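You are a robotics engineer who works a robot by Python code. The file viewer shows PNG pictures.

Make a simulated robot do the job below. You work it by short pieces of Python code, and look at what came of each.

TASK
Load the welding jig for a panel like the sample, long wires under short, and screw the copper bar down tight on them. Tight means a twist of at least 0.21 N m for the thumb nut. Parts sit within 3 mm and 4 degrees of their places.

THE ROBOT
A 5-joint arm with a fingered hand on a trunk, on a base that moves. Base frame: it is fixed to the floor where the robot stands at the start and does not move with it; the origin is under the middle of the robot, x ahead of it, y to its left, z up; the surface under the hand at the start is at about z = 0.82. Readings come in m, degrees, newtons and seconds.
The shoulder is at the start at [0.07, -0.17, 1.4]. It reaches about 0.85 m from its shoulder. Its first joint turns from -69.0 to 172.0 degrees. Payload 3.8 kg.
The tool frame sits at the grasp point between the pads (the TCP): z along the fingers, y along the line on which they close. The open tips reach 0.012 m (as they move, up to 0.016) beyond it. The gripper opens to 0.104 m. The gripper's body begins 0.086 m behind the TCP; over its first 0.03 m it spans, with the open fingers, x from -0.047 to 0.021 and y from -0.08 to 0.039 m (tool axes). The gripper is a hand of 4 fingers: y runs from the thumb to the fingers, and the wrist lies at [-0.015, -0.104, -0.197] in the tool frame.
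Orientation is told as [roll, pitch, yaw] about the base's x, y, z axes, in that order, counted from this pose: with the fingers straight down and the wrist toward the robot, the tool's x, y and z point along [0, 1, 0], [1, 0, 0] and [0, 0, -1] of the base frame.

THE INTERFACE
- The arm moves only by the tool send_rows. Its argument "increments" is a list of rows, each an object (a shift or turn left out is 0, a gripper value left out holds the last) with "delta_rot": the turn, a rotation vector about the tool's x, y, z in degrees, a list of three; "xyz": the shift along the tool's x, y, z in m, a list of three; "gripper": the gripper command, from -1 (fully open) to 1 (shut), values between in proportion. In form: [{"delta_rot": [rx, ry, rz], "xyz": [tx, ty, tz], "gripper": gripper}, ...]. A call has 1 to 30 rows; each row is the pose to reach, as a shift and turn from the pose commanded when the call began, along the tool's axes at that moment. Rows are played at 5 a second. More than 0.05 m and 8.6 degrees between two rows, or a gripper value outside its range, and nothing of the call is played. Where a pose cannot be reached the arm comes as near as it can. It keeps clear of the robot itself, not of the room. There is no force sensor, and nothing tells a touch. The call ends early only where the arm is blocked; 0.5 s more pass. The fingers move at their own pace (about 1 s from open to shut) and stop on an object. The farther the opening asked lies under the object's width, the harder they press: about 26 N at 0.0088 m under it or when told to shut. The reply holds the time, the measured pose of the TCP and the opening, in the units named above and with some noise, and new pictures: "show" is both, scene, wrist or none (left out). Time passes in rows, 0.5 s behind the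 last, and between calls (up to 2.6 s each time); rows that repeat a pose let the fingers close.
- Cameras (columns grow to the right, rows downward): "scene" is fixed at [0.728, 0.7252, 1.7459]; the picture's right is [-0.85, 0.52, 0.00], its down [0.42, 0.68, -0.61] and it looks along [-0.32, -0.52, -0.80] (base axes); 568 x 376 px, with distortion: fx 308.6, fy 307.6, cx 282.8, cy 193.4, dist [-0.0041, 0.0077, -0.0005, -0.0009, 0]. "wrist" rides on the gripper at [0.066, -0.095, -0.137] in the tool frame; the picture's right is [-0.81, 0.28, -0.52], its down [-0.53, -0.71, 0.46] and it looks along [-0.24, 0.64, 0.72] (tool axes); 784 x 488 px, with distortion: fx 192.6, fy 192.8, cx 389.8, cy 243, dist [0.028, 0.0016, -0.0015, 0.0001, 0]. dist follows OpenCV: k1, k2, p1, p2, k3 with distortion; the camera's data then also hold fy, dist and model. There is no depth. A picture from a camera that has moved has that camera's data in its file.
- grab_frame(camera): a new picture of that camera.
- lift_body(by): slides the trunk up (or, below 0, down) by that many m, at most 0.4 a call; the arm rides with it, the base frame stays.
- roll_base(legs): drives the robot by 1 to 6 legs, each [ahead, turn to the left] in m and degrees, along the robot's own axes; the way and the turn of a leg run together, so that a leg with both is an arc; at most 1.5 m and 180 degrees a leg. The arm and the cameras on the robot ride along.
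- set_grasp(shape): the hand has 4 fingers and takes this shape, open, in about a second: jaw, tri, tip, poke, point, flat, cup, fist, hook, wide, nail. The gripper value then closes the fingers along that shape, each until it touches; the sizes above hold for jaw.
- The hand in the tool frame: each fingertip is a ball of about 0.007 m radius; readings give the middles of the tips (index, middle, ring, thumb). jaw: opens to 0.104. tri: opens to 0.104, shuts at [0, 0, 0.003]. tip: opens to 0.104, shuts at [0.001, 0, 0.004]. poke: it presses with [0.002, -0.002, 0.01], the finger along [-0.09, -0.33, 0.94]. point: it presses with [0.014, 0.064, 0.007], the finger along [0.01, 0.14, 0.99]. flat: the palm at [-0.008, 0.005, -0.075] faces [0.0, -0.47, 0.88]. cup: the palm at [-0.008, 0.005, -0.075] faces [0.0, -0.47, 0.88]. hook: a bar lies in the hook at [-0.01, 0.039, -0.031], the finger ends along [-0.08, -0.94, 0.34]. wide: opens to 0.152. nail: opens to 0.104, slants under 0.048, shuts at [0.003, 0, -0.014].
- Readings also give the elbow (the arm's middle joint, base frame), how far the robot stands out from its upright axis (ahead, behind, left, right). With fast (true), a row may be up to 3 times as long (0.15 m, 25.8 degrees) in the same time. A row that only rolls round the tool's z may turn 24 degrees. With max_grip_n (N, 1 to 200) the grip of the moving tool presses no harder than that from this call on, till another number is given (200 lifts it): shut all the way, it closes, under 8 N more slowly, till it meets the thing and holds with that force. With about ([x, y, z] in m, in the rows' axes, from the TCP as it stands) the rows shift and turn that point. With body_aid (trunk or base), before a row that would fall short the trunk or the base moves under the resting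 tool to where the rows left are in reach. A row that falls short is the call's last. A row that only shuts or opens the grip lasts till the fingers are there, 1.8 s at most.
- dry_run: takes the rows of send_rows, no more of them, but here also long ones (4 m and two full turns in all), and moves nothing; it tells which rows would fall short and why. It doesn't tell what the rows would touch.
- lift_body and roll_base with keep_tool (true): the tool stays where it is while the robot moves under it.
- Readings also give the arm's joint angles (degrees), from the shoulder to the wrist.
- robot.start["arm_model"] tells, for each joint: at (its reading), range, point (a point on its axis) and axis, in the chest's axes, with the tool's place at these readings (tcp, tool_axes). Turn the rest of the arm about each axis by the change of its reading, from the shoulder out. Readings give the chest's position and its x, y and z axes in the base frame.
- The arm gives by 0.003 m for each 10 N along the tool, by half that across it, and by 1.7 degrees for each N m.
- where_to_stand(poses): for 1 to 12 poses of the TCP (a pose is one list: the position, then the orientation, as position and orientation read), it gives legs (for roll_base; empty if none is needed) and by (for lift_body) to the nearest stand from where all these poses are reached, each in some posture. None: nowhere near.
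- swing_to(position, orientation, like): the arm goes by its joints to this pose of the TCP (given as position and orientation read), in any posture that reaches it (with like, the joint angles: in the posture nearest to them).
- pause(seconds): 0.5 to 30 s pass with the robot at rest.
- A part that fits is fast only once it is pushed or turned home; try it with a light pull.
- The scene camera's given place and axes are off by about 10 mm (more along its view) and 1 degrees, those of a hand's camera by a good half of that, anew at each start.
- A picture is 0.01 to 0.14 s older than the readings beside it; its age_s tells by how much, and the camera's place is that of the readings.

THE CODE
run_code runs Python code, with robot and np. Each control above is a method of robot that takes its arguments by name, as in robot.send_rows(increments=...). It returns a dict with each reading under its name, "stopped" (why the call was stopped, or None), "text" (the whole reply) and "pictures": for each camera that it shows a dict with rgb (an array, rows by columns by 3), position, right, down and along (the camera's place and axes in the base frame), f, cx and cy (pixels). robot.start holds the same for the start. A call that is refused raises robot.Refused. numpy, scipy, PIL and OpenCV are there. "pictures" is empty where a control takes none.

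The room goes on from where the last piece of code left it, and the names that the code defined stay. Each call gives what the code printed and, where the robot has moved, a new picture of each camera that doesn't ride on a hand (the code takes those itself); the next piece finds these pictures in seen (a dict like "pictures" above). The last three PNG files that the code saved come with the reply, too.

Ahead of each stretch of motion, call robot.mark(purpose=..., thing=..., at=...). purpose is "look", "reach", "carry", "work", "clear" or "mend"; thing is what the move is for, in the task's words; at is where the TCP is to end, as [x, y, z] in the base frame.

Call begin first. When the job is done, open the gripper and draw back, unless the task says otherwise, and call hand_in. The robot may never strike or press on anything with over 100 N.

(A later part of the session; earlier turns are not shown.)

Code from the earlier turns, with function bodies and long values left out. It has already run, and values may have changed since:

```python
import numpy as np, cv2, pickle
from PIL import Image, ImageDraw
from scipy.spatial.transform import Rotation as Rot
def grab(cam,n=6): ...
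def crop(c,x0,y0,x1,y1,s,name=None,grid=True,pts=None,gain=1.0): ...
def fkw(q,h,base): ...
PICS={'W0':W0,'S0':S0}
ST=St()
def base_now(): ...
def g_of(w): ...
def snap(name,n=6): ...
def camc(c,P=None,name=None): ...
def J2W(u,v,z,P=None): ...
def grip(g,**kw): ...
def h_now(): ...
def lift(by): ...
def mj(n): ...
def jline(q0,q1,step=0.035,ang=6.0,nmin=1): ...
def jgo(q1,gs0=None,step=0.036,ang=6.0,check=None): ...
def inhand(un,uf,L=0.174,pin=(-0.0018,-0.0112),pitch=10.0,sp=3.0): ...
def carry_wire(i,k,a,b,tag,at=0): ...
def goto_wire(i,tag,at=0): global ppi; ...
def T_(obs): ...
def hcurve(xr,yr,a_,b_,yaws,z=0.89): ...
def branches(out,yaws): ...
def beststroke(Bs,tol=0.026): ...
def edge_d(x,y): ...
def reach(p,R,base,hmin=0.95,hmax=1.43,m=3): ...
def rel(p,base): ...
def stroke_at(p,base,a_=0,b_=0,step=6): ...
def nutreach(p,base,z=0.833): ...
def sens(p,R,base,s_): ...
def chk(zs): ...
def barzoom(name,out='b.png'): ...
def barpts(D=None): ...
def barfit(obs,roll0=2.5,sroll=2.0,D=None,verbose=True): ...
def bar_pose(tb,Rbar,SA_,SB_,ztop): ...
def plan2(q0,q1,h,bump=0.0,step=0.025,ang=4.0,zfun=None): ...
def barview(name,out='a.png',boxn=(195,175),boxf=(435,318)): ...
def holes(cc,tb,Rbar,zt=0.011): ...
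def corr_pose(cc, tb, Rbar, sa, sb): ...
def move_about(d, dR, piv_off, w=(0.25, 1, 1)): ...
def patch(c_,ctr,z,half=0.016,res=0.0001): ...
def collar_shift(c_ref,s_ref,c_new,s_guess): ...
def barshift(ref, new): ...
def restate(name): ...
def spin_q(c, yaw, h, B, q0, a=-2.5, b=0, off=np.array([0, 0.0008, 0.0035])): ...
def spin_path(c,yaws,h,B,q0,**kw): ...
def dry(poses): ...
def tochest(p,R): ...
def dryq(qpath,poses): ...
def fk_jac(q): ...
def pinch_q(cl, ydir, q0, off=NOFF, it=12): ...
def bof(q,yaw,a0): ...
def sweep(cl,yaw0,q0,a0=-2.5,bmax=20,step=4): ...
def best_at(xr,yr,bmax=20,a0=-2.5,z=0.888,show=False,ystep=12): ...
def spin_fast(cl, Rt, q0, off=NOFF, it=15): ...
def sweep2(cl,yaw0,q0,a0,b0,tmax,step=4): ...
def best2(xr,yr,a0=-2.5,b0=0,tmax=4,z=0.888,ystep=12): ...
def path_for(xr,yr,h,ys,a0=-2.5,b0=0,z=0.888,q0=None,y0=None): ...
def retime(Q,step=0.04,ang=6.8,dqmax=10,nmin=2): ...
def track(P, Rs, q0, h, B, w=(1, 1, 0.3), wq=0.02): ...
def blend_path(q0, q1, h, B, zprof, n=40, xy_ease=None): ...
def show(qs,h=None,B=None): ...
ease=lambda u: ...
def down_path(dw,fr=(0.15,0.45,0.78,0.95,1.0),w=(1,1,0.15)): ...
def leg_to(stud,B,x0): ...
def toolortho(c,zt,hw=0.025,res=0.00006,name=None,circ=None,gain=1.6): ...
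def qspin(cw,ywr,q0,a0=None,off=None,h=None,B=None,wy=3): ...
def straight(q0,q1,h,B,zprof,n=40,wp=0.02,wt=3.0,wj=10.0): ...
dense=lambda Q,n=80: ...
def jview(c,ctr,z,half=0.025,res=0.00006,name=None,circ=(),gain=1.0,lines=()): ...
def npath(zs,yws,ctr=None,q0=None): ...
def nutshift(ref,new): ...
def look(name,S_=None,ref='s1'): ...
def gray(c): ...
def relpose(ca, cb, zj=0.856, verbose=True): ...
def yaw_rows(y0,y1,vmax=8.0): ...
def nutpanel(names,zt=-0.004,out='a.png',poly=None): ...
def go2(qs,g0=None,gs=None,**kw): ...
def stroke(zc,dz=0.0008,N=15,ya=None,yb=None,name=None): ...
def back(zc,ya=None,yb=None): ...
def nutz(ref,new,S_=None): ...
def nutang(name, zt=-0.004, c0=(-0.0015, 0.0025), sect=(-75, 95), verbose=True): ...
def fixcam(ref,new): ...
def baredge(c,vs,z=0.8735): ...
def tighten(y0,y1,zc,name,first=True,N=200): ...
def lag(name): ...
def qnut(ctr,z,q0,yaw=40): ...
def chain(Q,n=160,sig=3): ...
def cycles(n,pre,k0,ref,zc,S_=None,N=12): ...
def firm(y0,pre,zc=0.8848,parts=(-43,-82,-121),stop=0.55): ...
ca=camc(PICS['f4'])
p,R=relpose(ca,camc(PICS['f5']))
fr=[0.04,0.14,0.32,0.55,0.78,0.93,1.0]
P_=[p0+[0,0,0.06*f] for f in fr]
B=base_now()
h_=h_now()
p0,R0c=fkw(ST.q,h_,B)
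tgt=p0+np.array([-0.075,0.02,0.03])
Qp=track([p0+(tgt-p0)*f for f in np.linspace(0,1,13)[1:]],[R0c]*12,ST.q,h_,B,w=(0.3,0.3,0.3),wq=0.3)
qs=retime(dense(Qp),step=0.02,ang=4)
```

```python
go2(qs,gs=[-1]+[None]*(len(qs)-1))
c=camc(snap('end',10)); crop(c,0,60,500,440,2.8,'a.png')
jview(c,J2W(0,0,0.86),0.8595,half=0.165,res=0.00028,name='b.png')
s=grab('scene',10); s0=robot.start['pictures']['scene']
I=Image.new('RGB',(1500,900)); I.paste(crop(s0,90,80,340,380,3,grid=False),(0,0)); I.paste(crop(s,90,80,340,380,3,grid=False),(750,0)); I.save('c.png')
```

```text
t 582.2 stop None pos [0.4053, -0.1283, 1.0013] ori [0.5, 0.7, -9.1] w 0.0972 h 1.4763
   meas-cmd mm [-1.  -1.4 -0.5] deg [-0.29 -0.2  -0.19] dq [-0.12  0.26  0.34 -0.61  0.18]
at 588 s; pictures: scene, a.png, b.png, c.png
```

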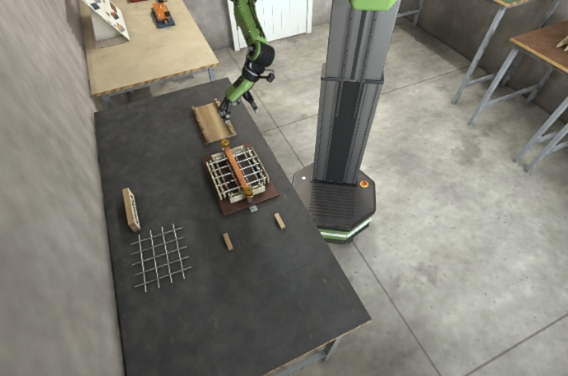

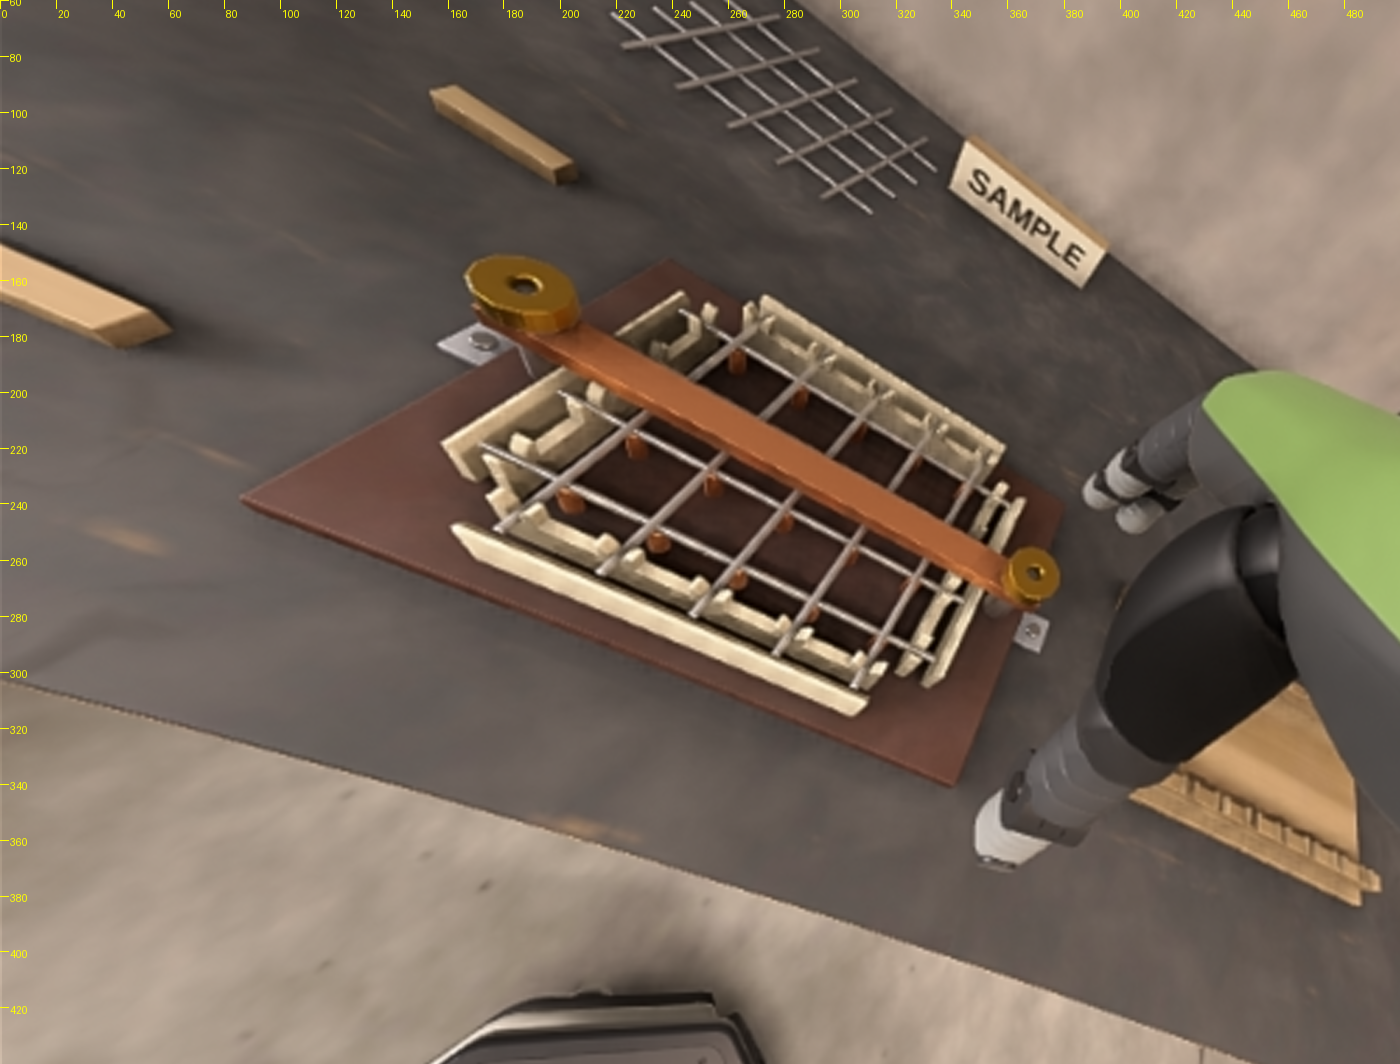

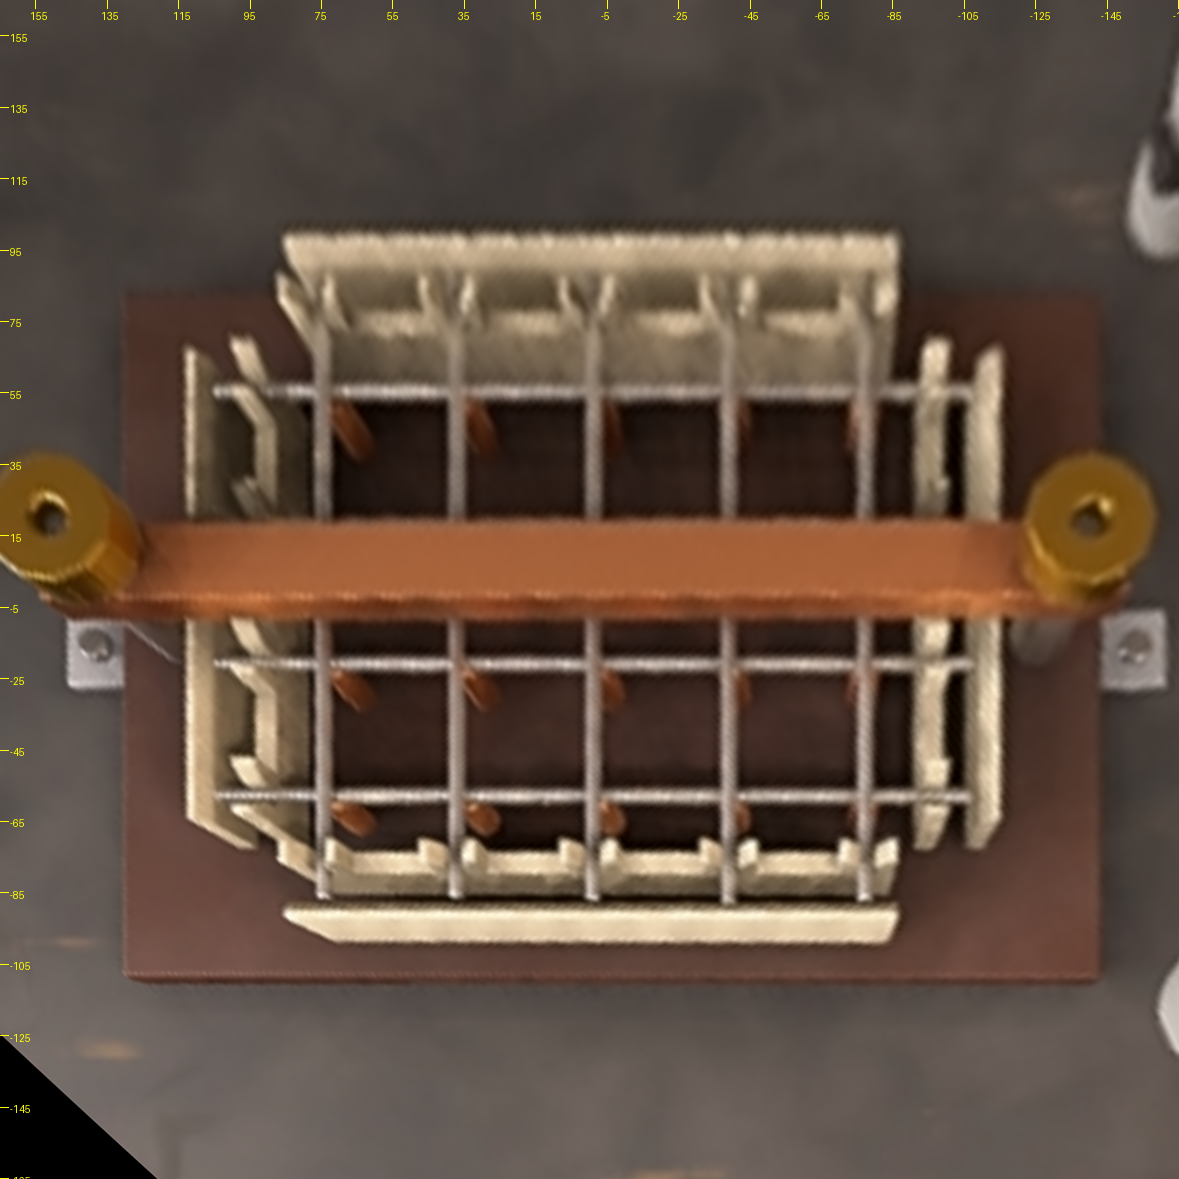

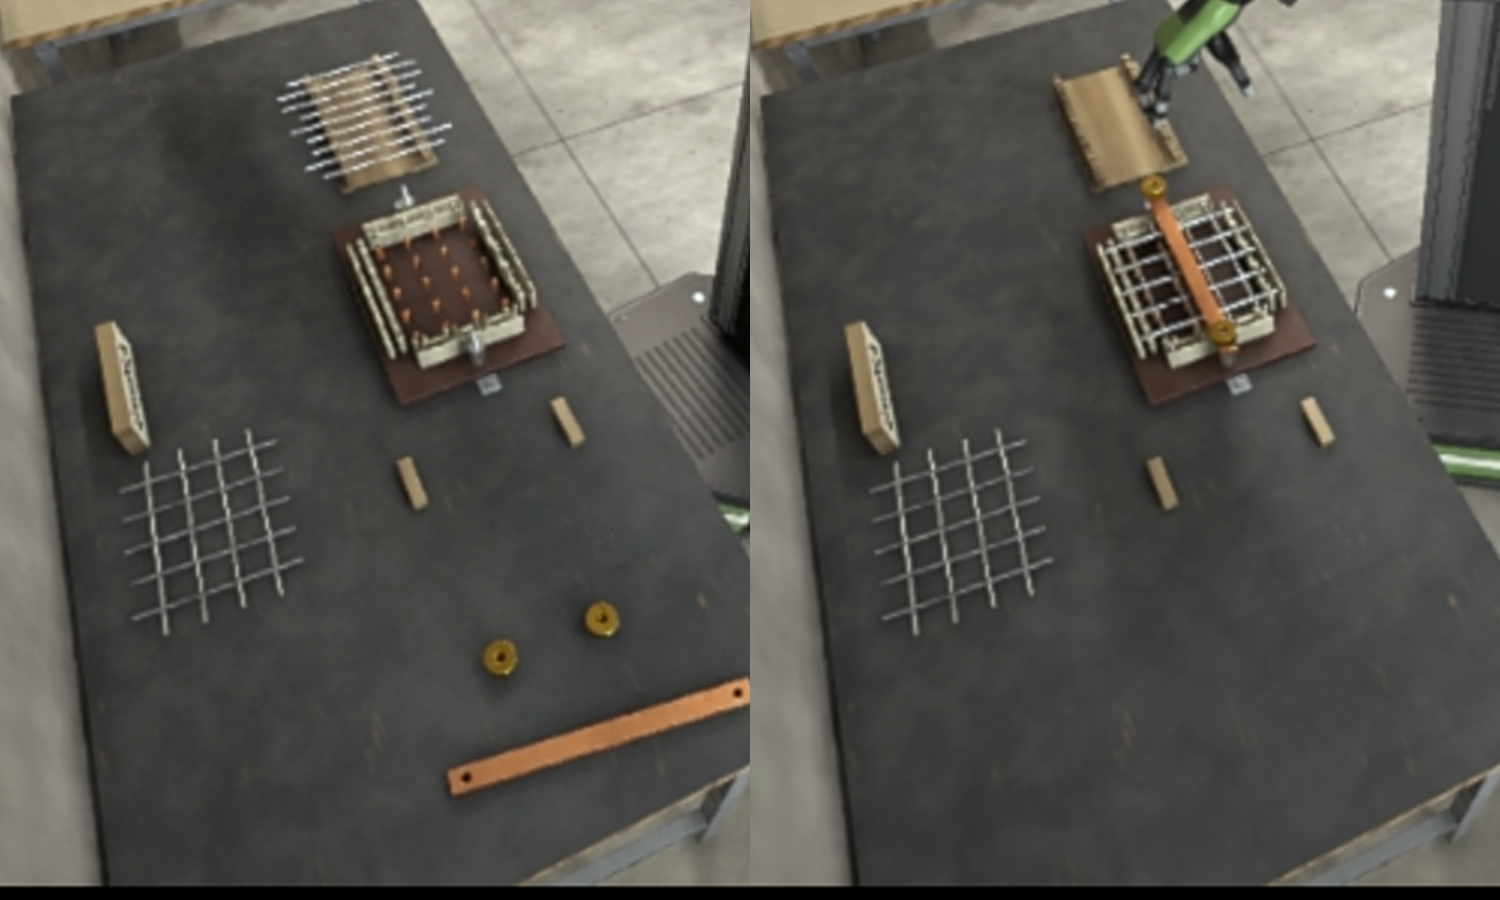

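```python
s=camc(grab('scene',25))
I=Image.new('RGB',(1600,800)); I.paste(jview(s,J2W(0,0,0.86),0.857,half=0.16,res=0.0004),(0,0)); I.paste(jview(camc(PICS['f1_1']),J2W(0,0,0.86),0.8565,half=0.16,res=0.0004,gain=1.2),(800,0)); I.save('a.png')
jview(camc(PICS['f1_2']),J2W(0,-0.03,0.86),0.8565,half=0.13,res=0.00028,gain=1.3,name='b.png')
```

```text
at 595 s; pictures: a.png, b.png
```

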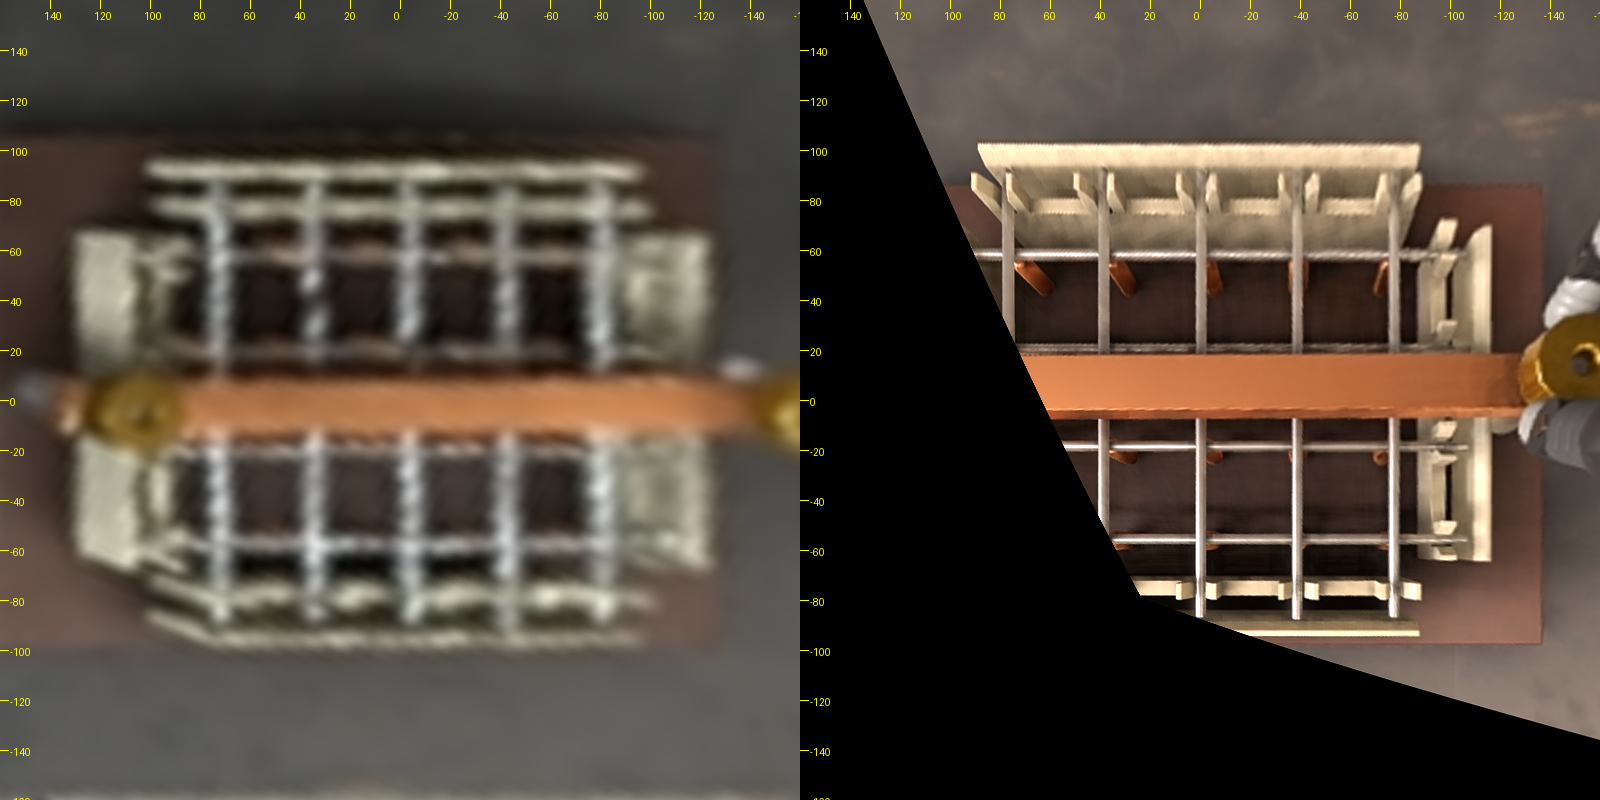

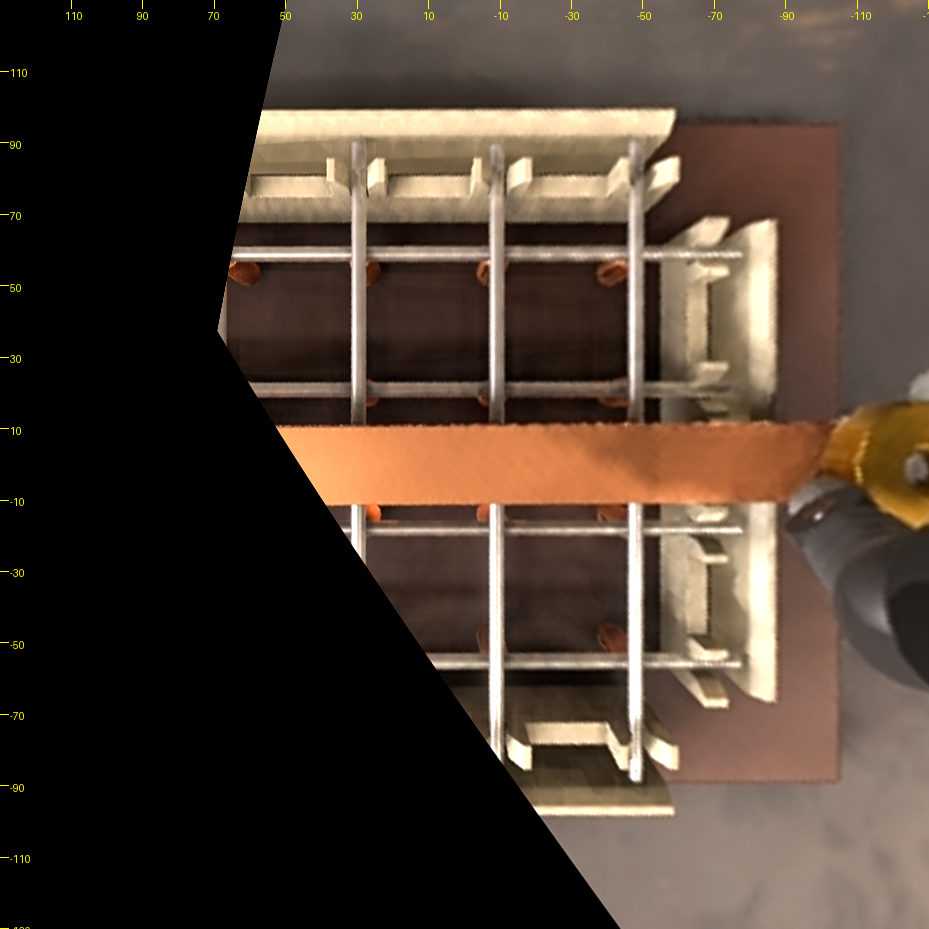

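Request:
hand_in()

```text
Handed in.
```

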